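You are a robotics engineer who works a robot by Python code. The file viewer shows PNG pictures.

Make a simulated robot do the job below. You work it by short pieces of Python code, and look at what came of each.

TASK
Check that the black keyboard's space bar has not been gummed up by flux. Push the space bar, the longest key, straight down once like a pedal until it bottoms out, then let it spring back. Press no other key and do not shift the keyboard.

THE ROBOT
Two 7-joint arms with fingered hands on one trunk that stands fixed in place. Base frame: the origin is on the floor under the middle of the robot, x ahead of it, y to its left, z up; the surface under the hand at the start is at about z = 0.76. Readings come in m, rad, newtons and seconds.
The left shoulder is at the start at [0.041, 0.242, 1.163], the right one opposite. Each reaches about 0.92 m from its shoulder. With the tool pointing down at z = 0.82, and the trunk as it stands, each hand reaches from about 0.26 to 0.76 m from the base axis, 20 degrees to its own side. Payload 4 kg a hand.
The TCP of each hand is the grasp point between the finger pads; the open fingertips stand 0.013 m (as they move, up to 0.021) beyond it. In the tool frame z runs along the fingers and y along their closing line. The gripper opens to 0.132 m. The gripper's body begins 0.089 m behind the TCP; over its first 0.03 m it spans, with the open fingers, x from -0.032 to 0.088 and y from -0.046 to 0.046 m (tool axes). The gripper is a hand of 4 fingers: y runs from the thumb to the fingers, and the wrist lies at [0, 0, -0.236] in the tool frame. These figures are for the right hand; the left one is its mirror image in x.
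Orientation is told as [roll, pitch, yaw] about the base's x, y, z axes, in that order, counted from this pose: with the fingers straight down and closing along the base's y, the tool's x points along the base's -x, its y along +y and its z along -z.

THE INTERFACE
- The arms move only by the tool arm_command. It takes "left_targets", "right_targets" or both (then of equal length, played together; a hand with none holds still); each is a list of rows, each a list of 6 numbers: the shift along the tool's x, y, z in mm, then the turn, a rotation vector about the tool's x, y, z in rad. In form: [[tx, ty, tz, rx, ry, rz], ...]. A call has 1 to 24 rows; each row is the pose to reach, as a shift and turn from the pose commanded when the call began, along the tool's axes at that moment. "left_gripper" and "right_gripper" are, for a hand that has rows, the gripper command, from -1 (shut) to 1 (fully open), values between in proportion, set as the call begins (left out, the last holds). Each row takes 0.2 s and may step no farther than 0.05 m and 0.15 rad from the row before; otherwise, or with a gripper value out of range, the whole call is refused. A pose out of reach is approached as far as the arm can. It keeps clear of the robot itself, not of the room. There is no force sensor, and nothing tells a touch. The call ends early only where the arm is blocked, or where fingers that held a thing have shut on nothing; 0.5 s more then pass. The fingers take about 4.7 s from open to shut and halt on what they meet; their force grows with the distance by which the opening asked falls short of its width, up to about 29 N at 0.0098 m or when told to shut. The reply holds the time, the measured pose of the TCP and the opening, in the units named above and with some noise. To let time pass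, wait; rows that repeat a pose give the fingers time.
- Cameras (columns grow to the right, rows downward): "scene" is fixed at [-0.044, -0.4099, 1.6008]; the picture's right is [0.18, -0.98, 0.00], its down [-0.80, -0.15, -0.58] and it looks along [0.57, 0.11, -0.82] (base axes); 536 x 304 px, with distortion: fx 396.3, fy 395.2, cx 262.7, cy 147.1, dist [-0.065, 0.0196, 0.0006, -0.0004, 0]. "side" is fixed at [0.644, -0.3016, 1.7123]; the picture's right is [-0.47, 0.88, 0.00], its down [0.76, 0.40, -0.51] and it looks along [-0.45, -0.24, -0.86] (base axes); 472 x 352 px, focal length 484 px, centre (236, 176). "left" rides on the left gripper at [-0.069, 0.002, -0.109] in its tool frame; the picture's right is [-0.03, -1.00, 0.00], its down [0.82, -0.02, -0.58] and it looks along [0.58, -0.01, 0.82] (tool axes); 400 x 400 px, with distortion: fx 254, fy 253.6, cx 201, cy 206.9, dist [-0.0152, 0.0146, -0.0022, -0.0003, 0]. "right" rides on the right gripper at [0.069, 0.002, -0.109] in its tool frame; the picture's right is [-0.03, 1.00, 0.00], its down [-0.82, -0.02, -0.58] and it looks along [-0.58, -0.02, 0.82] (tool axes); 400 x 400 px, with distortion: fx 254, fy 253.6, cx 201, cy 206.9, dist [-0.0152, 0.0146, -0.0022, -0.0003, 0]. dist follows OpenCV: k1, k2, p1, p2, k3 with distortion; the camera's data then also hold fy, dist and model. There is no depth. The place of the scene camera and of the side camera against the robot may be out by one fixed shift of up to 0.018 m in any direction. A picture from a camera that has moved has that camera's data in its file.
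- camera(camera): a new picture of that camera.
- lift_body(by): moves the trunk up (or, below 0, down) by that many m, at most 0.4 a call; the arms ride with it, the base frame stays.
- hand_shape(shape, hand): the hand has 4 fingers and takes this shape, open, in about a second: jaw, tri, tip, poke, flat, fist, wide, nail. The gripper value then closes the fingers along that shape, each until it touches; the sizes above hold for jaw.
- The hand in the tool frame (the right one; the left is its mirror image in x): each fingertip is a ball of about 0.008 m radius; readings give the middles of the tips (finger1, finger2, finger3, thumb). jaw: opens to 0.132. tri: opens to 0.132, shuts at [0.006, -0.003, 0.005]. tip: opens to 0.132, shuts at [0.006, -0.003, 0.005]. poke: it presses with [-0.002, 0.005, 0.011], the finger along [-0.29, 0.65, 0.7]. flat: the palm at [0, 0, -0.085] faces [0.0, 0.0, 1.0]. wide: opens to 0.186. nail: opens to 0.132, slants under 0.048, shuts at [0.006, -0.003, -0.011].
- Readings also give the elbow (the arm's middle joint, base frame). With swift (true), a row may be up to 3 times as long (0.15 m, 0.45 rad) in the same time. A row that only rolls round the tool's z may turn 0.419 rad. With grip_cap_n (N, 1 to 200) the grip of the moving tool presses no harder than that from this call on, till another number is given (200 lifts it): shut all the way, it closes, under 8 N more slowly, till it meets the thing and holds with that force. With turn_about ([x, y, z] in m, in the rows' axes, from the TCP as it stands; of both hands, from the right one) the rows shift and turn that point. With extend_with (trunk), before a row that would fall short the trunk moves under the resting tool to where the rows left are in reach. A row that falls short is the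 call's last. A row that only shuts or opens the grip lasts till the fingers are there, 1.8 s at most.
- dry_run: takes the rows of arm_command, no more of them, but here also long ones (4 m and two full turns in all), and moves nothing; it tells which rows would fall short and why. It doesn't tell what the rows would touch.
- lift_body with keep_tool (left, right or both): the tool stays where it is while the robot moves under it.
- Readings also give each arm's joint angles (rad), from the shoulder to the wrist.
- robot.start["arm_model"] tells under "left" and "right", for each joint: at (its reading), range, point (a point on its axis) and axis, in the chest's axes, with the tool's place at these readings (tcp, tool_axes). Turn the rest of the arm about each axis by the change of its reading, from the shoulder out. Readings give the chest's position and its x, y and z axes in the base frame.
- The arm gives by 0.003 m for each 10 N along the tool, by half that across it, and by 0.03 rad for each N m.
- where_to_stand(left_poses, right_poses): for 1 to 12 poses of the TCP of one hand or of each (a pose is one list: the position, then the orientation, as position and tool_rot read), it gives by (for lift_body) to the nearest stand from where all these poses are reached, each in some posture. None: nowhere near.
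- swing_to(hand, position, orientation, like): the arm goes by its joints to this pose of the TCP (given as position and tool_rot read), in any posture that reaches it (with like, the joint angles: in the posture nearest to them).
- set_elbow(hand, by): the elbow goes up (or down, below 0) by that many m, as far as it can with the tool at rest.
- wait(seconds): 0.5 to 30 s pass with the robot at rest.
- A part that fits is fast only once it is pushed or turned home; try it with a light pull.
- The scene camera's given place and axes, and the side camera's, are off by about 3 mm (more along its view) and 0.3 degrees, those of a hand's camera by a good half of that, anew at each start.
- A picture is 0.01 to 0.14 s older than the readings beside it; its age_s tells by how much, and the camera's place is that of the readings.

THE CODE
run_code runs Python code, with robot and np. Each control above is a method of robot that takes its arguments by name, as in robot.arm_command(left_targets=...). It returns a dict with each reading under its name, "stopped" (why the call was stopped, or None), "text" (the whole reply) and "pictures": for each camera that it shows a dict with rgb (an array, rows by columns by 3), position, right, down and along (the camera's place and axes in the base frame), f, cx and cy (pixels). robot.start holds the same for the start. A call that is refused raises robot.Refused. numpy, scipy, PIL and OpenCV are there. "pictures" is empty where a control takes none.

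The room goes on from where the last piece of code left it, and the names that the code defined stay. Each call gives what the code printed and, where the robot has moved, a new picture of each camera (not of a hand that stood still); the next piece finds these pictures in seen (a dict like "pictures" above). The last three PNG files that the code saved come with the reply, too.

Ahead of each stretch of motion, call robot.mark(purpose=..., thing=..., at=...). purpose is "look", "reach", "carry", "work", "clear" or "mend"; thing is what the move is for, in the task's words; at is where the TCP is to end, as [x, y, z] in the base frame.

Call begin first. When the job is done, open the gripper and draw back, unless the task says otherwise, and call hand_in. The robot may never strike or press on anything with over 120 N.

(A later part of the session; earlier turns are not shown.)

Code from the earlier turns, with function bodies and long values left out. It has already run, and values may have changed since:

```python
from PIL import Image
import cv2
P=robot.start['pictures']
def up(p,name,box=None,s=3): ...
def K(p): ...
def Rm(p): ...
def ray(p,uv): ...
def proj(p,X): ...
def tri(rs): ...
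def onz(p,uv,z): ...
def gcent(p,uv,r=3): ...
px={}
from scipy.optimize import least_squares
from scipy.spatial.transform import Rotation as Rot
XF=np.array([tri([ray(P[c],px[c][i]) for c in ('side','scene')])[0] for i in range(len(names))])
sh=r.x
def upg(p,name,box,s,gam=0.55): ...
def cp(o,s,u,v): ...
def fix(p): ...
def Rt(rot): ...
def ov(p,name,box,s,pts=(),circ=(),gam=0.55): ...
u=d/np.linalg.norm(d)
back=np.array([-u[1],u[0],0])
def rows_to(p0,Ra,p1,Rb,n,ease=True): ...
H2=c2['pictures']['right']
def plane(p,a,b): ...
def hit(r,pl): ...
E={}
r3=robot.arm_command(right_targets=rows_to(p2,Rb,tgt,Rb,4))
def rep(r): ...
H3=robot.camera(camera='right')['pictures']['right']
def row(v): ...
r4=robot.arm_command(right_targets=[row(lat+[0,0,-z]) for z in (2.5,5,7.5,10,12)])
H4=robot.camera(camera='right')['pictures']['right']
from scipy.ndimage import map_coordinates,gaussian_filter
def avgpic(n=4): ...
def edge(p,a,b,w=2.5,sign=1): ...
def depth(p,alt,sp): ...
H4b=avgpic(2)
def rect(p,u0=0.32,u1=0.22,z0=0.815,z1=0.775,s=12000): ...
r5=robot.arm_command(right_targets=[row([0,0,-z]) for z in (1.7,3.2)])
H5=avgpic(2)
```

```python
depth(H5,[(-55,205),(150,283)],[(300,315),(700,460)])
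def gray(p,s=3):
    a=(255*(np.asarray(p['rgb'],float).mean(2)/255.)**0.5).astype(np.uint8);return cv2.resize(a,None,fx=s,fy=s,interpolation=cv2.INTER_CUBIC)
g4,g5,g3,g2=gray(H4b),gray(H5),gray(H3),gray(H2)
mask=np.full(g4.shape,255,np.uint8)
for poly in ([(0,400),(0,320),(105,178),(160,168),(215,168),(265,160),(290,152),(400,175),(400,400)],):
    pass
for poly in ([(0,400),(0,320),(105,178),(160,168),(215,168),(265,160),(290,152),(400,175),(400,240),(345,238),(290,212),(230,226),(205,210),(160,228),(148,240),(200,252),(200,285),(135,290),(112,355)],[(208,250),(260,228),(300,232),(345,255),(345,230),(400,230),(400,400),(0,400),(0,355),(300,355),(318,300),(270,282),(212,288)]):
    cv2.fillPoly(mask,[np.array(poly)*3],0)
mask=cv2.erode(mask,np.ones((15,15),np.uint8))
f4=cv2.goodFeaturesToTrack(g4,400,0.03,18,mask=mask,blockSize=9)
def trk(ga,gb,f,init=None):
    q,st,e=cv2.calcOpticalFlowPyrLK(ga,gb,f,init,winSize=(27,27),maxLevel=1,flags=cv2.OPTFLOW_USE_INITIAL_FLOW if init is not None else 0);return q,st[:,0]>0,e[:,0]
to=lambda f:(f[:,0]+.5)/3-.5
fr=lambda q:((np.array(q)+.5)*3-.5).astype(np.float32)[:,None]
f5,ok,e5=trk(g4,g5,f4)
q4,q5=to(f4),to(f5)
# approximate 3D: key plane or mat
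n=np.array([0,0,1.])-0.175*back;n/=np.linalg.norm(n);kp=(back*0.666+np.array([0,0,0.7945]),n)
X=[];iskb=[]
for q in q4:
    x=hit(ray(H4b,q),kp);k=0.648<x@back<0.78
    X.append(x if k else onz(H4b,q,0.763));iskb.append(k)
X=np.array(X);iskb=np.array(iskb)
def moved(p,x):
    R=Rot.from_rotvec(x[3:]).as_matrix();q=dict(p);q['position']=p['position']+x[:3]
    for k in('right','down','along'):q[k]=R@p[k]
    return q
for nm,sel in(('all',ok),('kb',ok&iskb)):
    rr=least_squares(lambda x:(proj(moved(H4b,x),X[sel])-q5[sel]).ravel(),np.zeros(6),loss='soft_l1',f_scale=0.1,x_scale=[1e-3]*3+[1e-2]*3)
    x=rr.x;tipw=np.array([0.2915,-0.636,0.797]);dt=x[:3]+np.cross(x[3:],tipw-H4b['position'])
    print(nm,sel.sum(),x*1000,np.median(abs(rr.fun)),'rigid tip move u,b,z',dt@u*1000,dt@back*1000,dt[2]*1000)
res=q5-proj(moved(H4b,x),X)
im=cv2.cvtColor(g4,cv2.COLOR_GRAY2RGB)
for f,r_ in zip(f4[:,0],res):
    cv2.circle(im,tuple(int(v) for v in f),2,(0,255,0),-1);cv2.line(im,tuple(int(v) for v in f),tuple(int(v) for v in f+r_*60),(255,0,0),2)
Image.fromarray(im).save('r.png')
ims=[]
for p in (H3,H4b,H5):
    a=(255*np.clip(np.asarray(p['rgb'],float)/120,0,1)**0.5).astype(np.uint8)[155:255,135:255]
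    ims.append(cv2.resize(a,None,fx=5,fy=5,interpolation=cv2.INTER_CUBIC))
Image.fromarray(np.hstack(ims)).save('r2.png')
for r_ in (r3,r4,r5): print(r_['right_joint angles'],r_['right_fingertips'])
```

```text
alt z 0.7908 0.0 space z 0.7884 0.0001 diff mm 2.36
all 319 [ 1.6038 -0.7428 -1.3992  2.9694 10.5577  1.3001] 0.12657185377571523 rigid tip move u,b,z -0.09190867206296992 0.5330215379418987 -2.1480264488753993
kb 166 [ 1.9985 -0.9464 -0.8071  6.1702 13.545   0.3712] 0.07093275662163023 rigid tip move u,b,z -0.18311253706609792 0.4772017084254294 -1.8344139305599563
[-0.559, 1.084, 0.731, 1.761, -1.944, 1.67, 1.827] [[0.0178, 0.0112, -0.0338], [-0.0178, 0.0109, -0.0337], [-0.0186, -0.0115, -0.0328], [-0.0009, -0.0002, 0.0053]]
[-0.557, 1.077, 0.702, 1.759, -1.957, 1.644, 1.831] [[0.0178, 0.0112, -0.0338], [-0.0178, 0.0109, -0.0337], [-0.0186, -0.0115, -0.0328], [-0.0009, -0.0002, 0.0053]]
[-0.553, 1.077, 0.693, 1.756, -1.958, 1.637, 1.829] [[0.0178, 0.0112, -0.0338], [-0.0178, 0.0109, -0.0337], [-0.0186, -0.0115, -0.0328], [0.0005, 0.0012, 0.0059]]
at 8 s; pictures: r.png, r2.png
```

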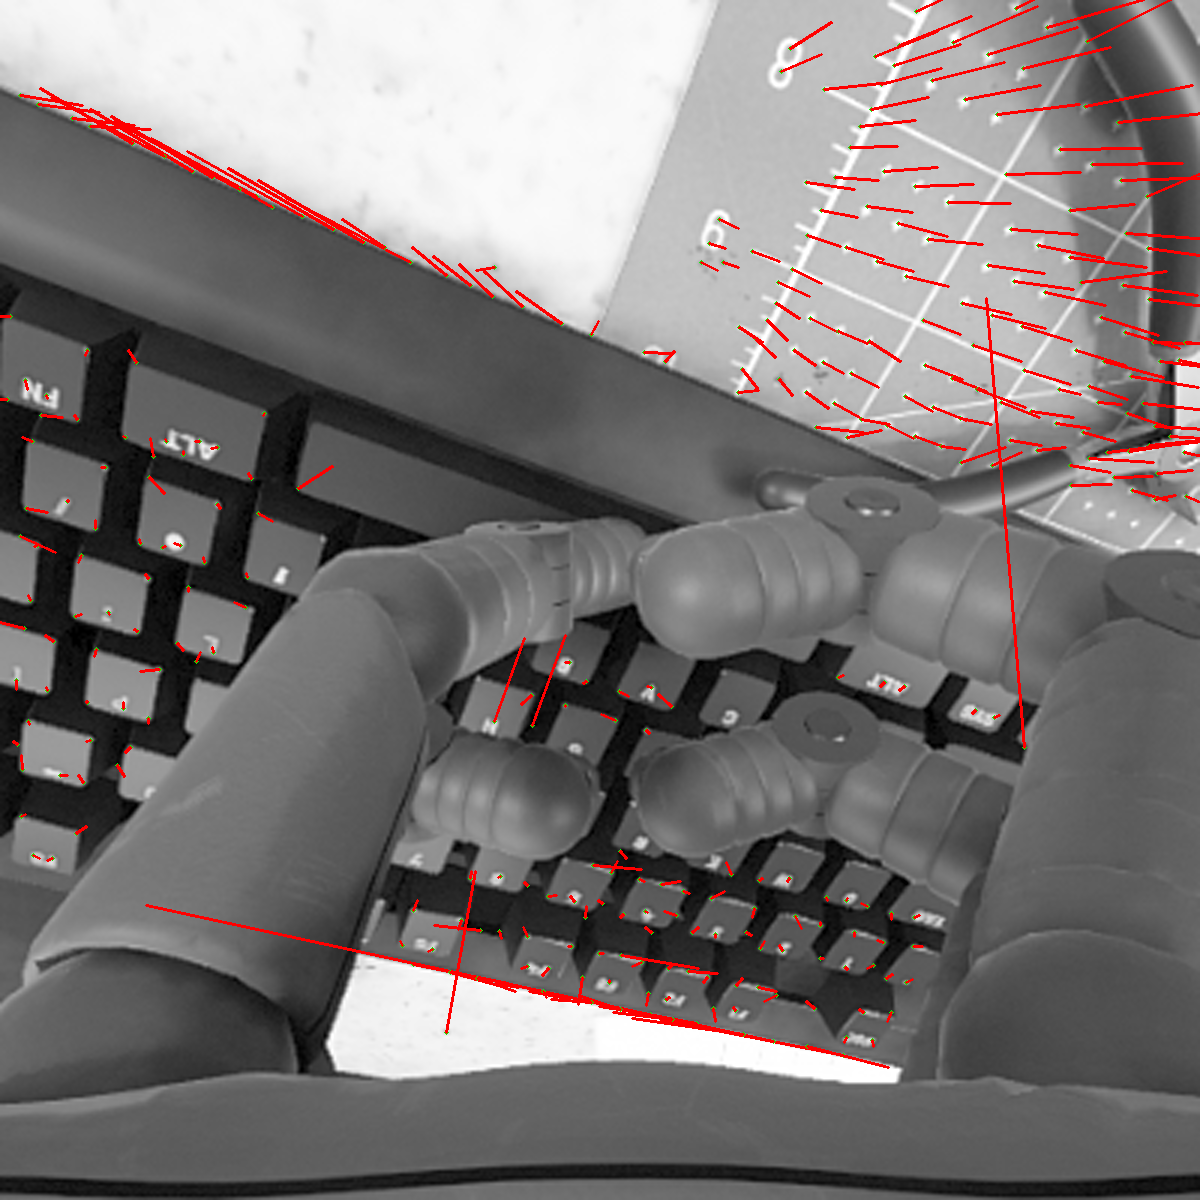

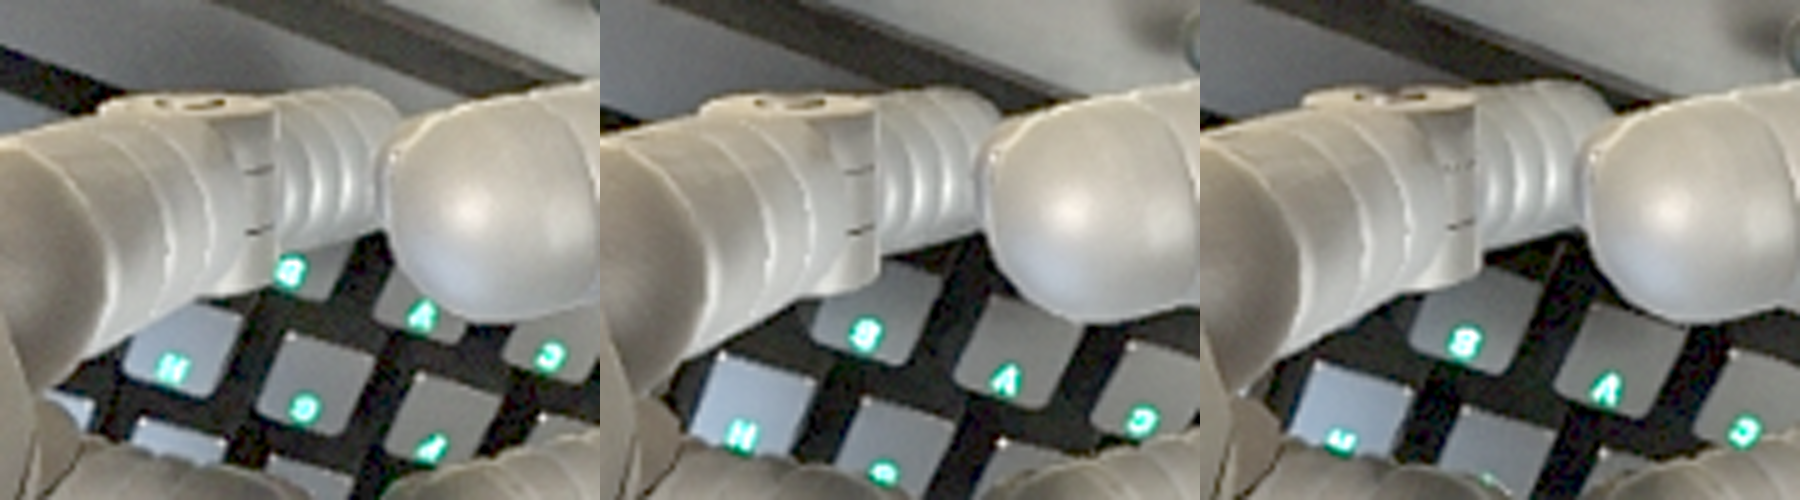

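```python
ismat=(~iskb)&(q4[:,0]>235)&(q4[:,0]<360)&(q4[:,1]<135)&(q4[:,1]<(q4[:,0]-200)*0.42+100)
kb=iskb&(q4[:,1]<(q4[:,0]-120)*0.21+310)&(q4[:,1]>100)
X[ismat]=[onz(H4b,q,0.765) for q in q4[ismat]]
def fit(q,sel,nm,wrot=300):
    rr=least_squares(lambda x:np.r_[(proj(moved(H4b,x),X[sel])-q[sel]).ravel(),x[3:]*wrot],np.r_[0,0,0.00,0,0,0],loss='soft_l1',f_scale=0.15,x_scale=[1e-3]*3+[1e-2]*3)
    x=rr.x;dt=x[:3]+np.cross(x[3:],tipw-H4b['position'])
    print(nm,sel.sum(),(x*1000).round(2),np.median(abs(rr.fun)).round(3),'tip u,b,z',np.round([dt@u*1000,dt@back*1000,dt[2]*1000],2));return x
fit(q5,ok&ismat,'5 mat',0);fit(q5,ok&kb,'5 kb',0)
f3,ok3,e3=trk(g4,g3,f4,fr(proj(H3,X)));q3=to(f3)
fit(q3,ok3&ismat&(e3<8),'3 mat',0);x3=fit(q3,ok3&kb&(e3<8),'3 kb',0)
# legends near the finger: residual between hover and press
for nme,a in dict(B=(768,790),V=(935,845),C=(1100,893),comma=(203,610),H=(620,912)).items():
    qa=gcent(H4b,cp((60,90),6,*a),6);Xa=hit(ray(H4b,qa),kp);pr=proj(moved(H4b,x3),Xa)[0];print(nme,gcent(H3,pr,6)-pr)
R_=Rt(robot.start['right_tool_rot']);ov(P['right'],'r.png',(0,110,400,260),4,circ=[(np.array(robot.start['right_position'])+R_@np.array(t),.008) for t in [[0.018,0.074,0.005],[-0.018,0.074,0.005],[-0.018,-0.074,0.005],[0.018,-0.074,0.005]]])
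```

```text
5 mat 70 [ 0.   -0.28 -2.33  1.37 -0.56  0.1 ] 0.03 tip u,b,z [ 0.03  0.13 -2.33]
5 kb 142 [ 2.04 -0.94 -0.78  6.25 13.77  0.21] 0.066 tip u,b,z [-0.19  0.48 -1.82]
Traceback (most recent call last):
  File "code16", line 9, in <module>
    f3,ok3,e3=trk(g4,g3,f4,fr(proj(H3,X)));q3=to(f3)
              ~~~^^^^^^^^^^^^^^^^^^^^^^^^^
  File "code15", line 13, in trk
    q,st,e=cv2.calcOpticalFlowPyrLK(ga,gb,f,init,winSize=(27,27),maxLevel=1,flags=cv2.OPTFLOW_USE_INITIAL_FLOW if init is not None else 0);return q,st[:,0]>0,e[:,0]
           ~~~~~~~~~~~~~~~~~~~~~~~~^^^^^^^^^^^^^^^^^^^^^^^^^^^^^^^^^^^^^^^^^^^^^^^^^^^^^^^^^^^^^^^^^^^^^^^^^^^^^^^^^^^^^^^^^^^^^^^^^^^^^^^
cv2.error: OpenCV(4.12.0) :-1: error: (-5:Bad argument) in function 'calcOpticalFlowPyrLK'
> Overload resolution failed:
>  - Layout of the output array nextPts is incompatible with cv::Mat
>  - Expected Ptr<cv::UMat> for argument 'nextPts'
at 8 s; pictures: none, as the robot has not moved
```

```python
f3,ok3,e3=trk(g4,g3,f4,np.ascontiguousarray(fr(proj(H3,X))).reshape(-1,1,2).copy());q3=to(f3)
fit(q3,ok3&ismat&(e3<8),'3 mat',0);x3=fit(q3,ok3&kb&(e3<8),'3 kb',0)
for nme,a in dict(B=(768,790),V=(935,845),C=(1100,893),comma=(203,610),H=(620,912)).items():
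    qa=gcent(H4b,cp((60,90),6,*a),6);Xa=hit(ray(H4b,qa),kp);pr=proj(moved(H4b,x3),Xa)[0];print(nme,gcent(H3,pr,6)-pr)
R_=Rt(robot.start['right_tool_rot']);ov(P['right'],'r.png',(0,110,400,260),4,circ=[(np.array(robot.start['right_position'])+R_@np.array(t),.008) for t in [[0.018,0.074,0.005],[-0.018,0.074,0.005],[-0.018,-0.074,0.005],[0.018,-0.074,0.005]]])
```

```text
3 mat 70 [-0.24 -2.75 11.06  0.49 -0.9  -0.74] 0.048 tip u,b,z [ 2.01  1.87 11.1 ]
3 kb 107 [-0.2  -2.4  10.8  -1.95 -1.18 -0.85] 0.105 tip u,b,z [ 1.91  1.87 10.93]
B [ 0.0129 -0.0215]
V [-0.1246 -0.0728]
C [-0.2103  0.3486]
comma [-0.0312  0.1297]
H [-0.0152 -0.0851]
at 8 s; pictures: r.png
```

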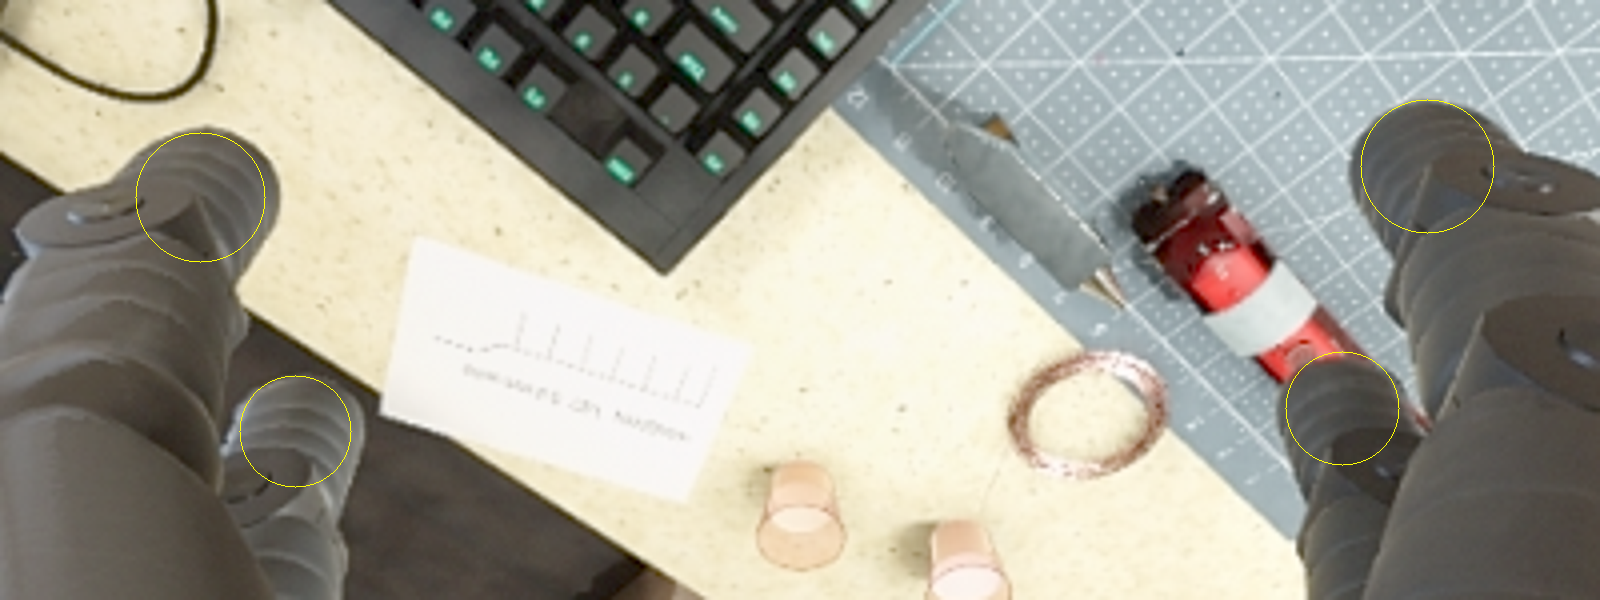

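```python
robot.mark(purpose="clear",thing="space bar of the black keyboard",at=[0.2905,-0.637,0.96])
r6=robot.arm_command(right_targets=[row([0,0,z]) for z in (3,7,14,32,62,98,130,152,162)])
rep(r6)
H6=robot.camera(camera='right')['pictures']['right']
ov(H6,'r2.png',(40,0,340,200),5,pts=E['back']+E['front']+list(XF+sh+[0,0,.0015]),gam=0.45)
Image.fromarray(np.vstack([rect(H2),rect(H6)])).save('r.png')
D6=robot.camera(camera='side')['pictures']['side'];S6=robot.camera(camera='scene')['pictures']['scene']
a=np.hstack([P['side']['rgb'][120:320,70:270],D6['rgb'][120:320,70:270]]);Image.fromarray(a).resize((1600,800),Image.LANCZOS).save('s.png')
for c,p in(('side',D6),('scene',S6)): print(c,np.median([gcent(p,q,3.5)-q for q in px[c][:6]],0))
```

```text
10.1 None [ 0.2904 -0.6363  0.96  ] [0.001, -0.002, -0.404] [-0.0007, -0.0001, 0.007] tip [ 0.291  -0.6367  0.953 ] u 0.2296 b 0.6613
side [-0.0137  0.0081]
scene [ 0.0066 -0.0327]
at 10 s; pictures: scene, right, side, r2.png, r.png, s.png
```

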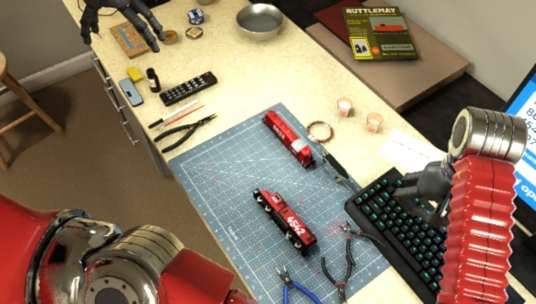

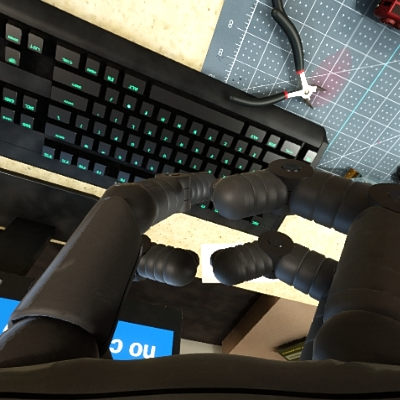

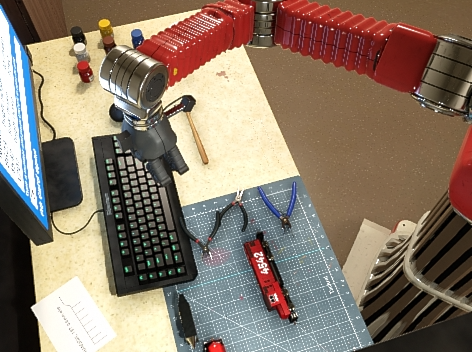

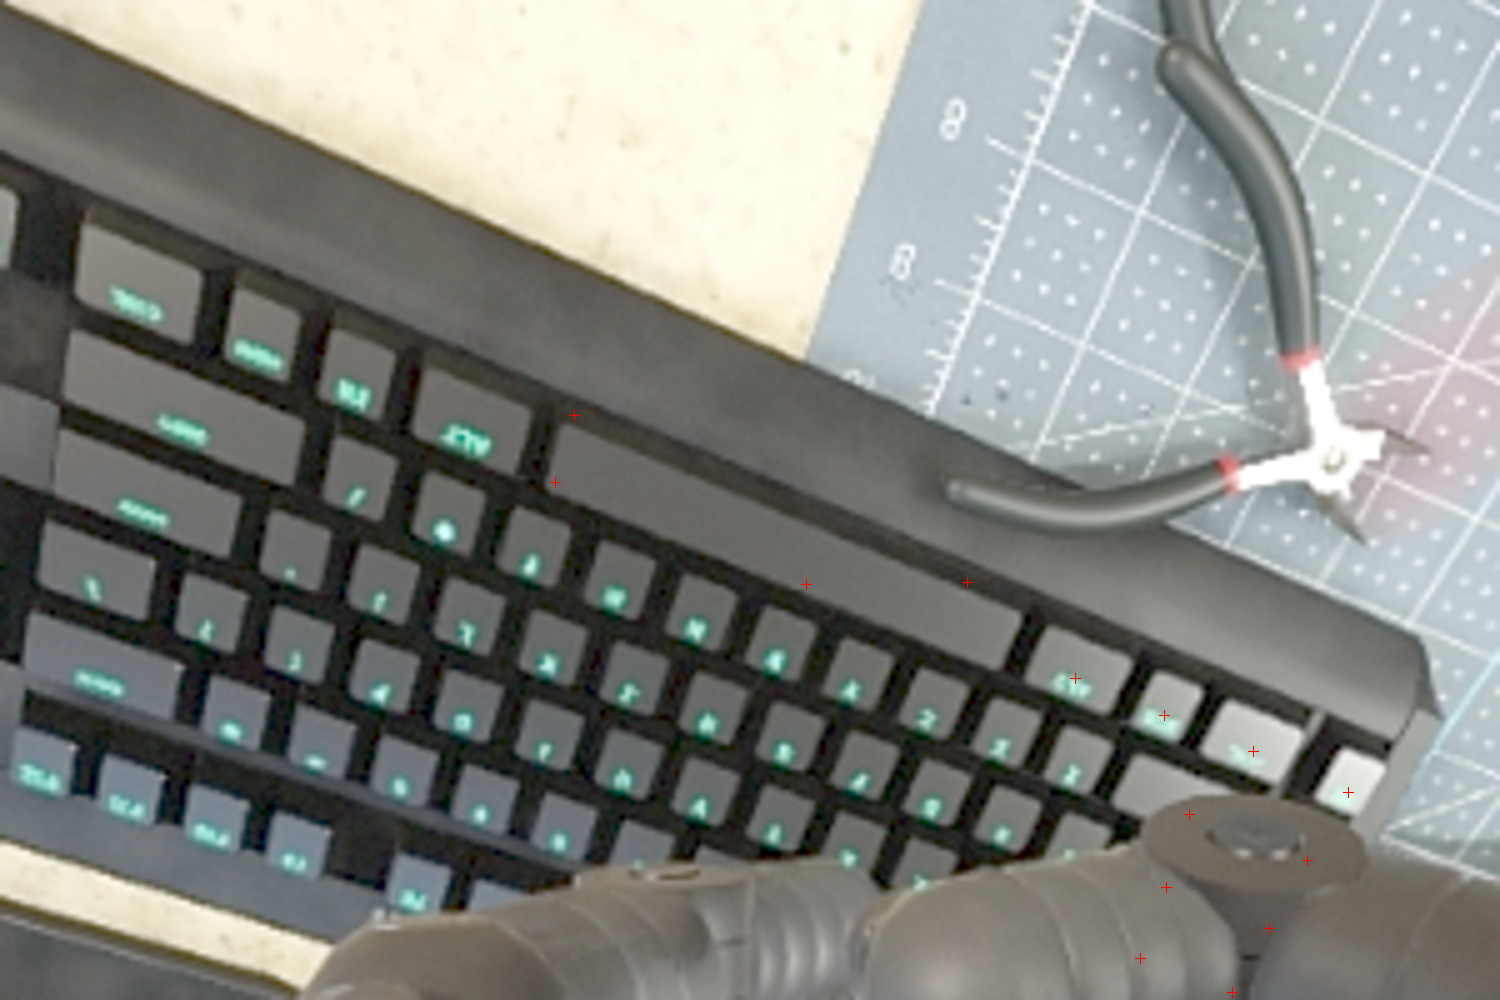

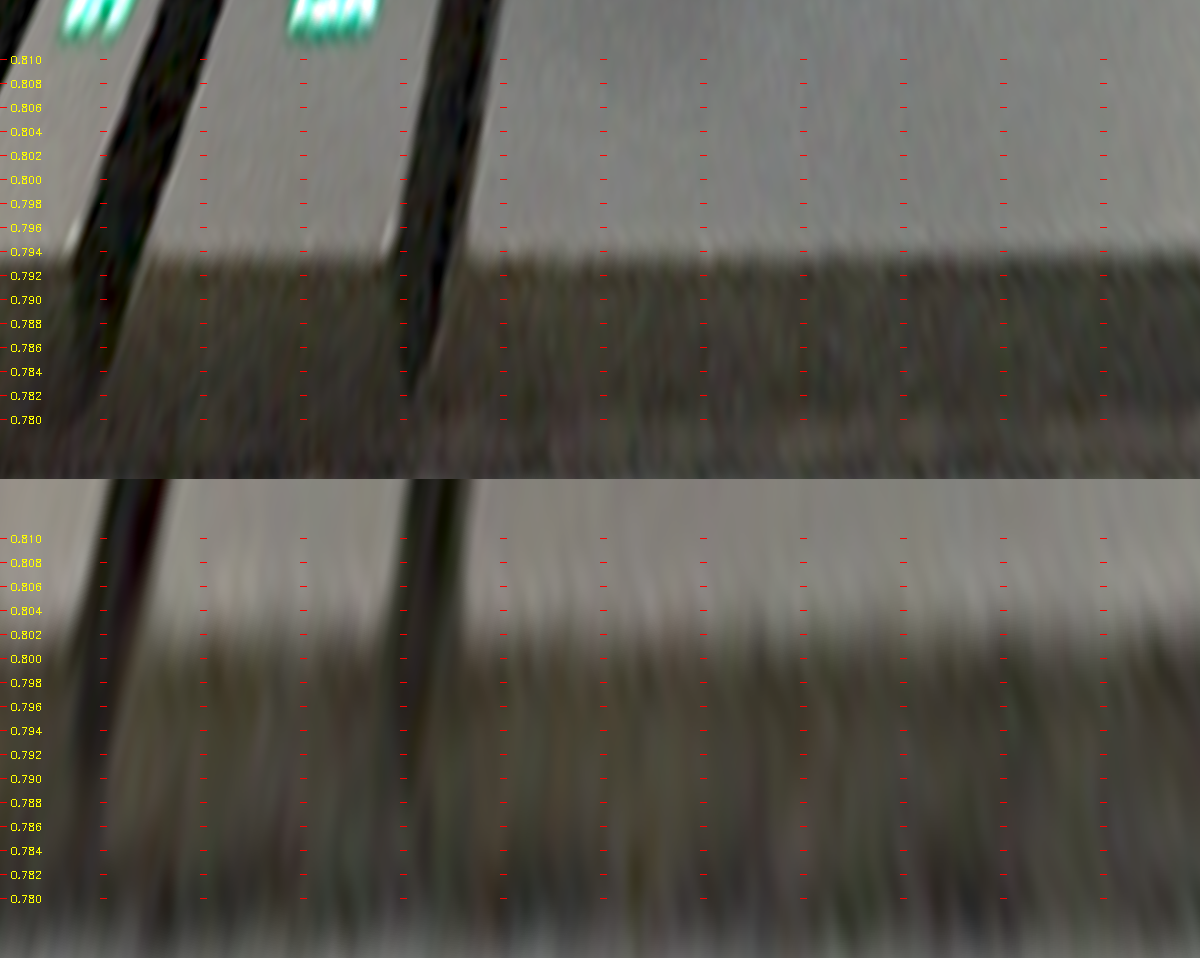

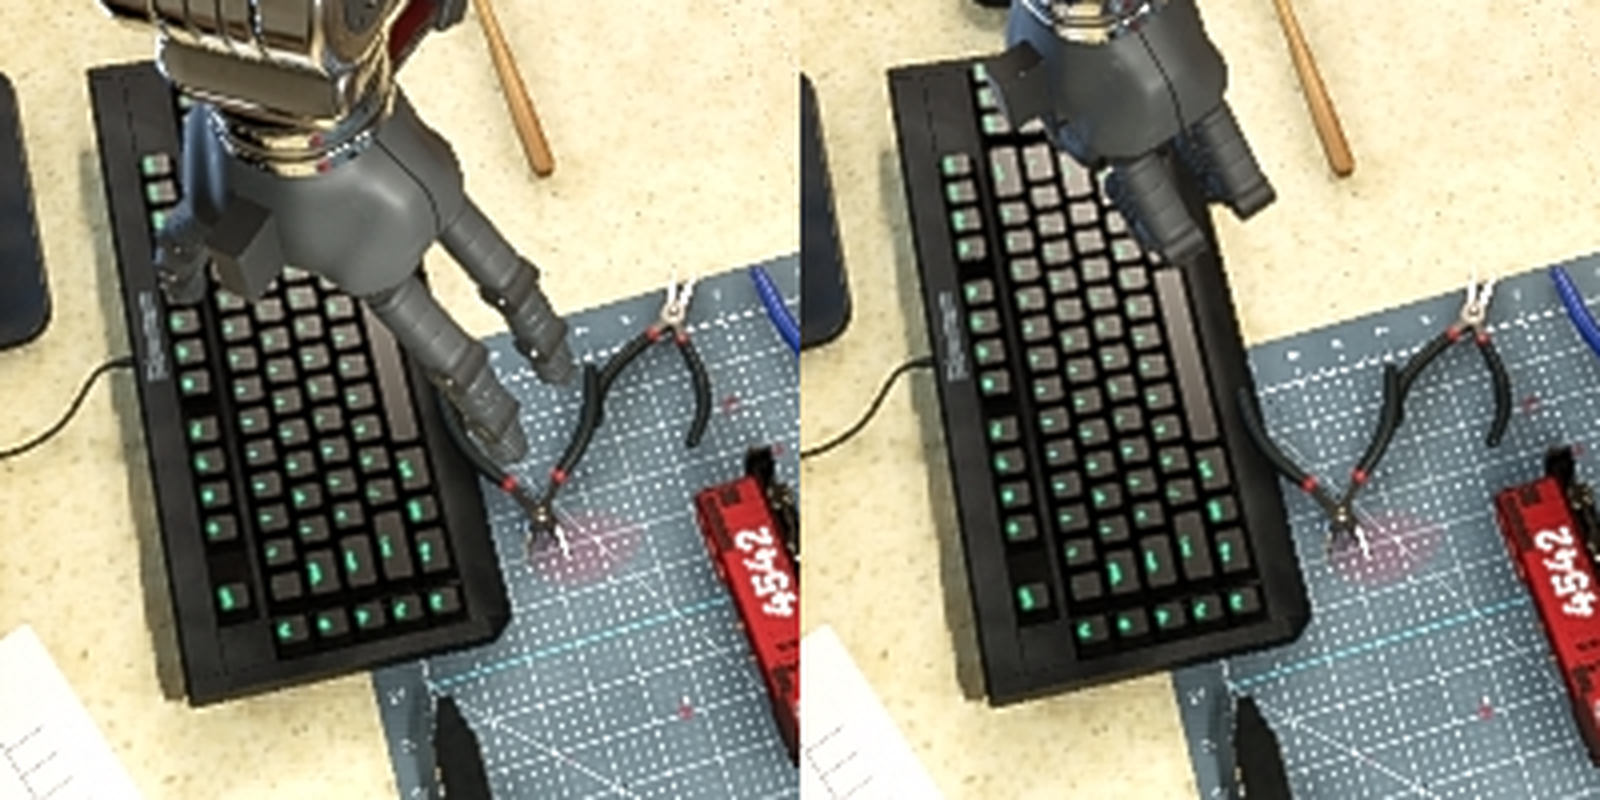

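```python
robot.mark(purpose="clear",thing="space bar of the black keyboard",at=[0.2905,-0.637,0.96])
r7=robot.hand_shape(shape='jaw',hand='right');print(r7['stopped'],r7['right_position'],r7['right_width'])
```

```text
None [0.2906, -0.6365, 0.9597] 0.1282
at 11 s; pictures: scene, right, side
```

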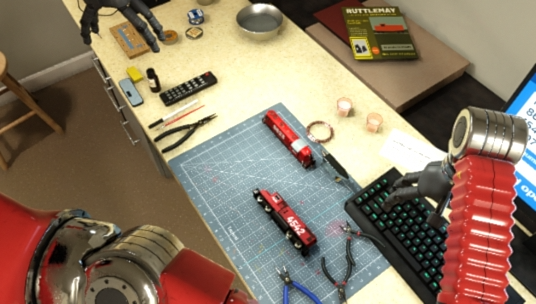

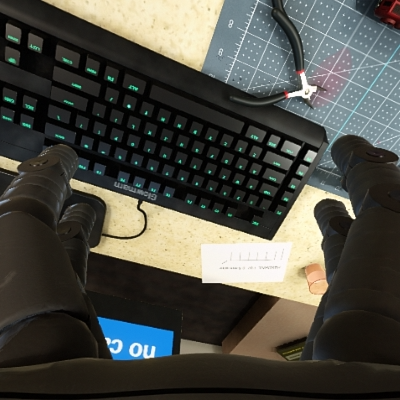

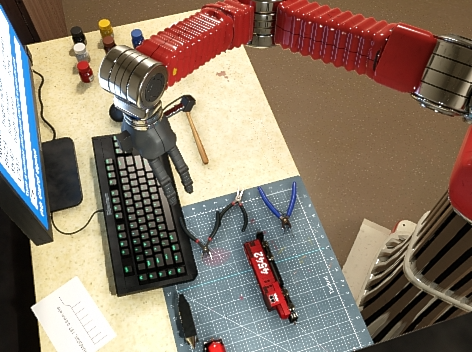

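Request:
hand_in()

```text
Handed in.
```

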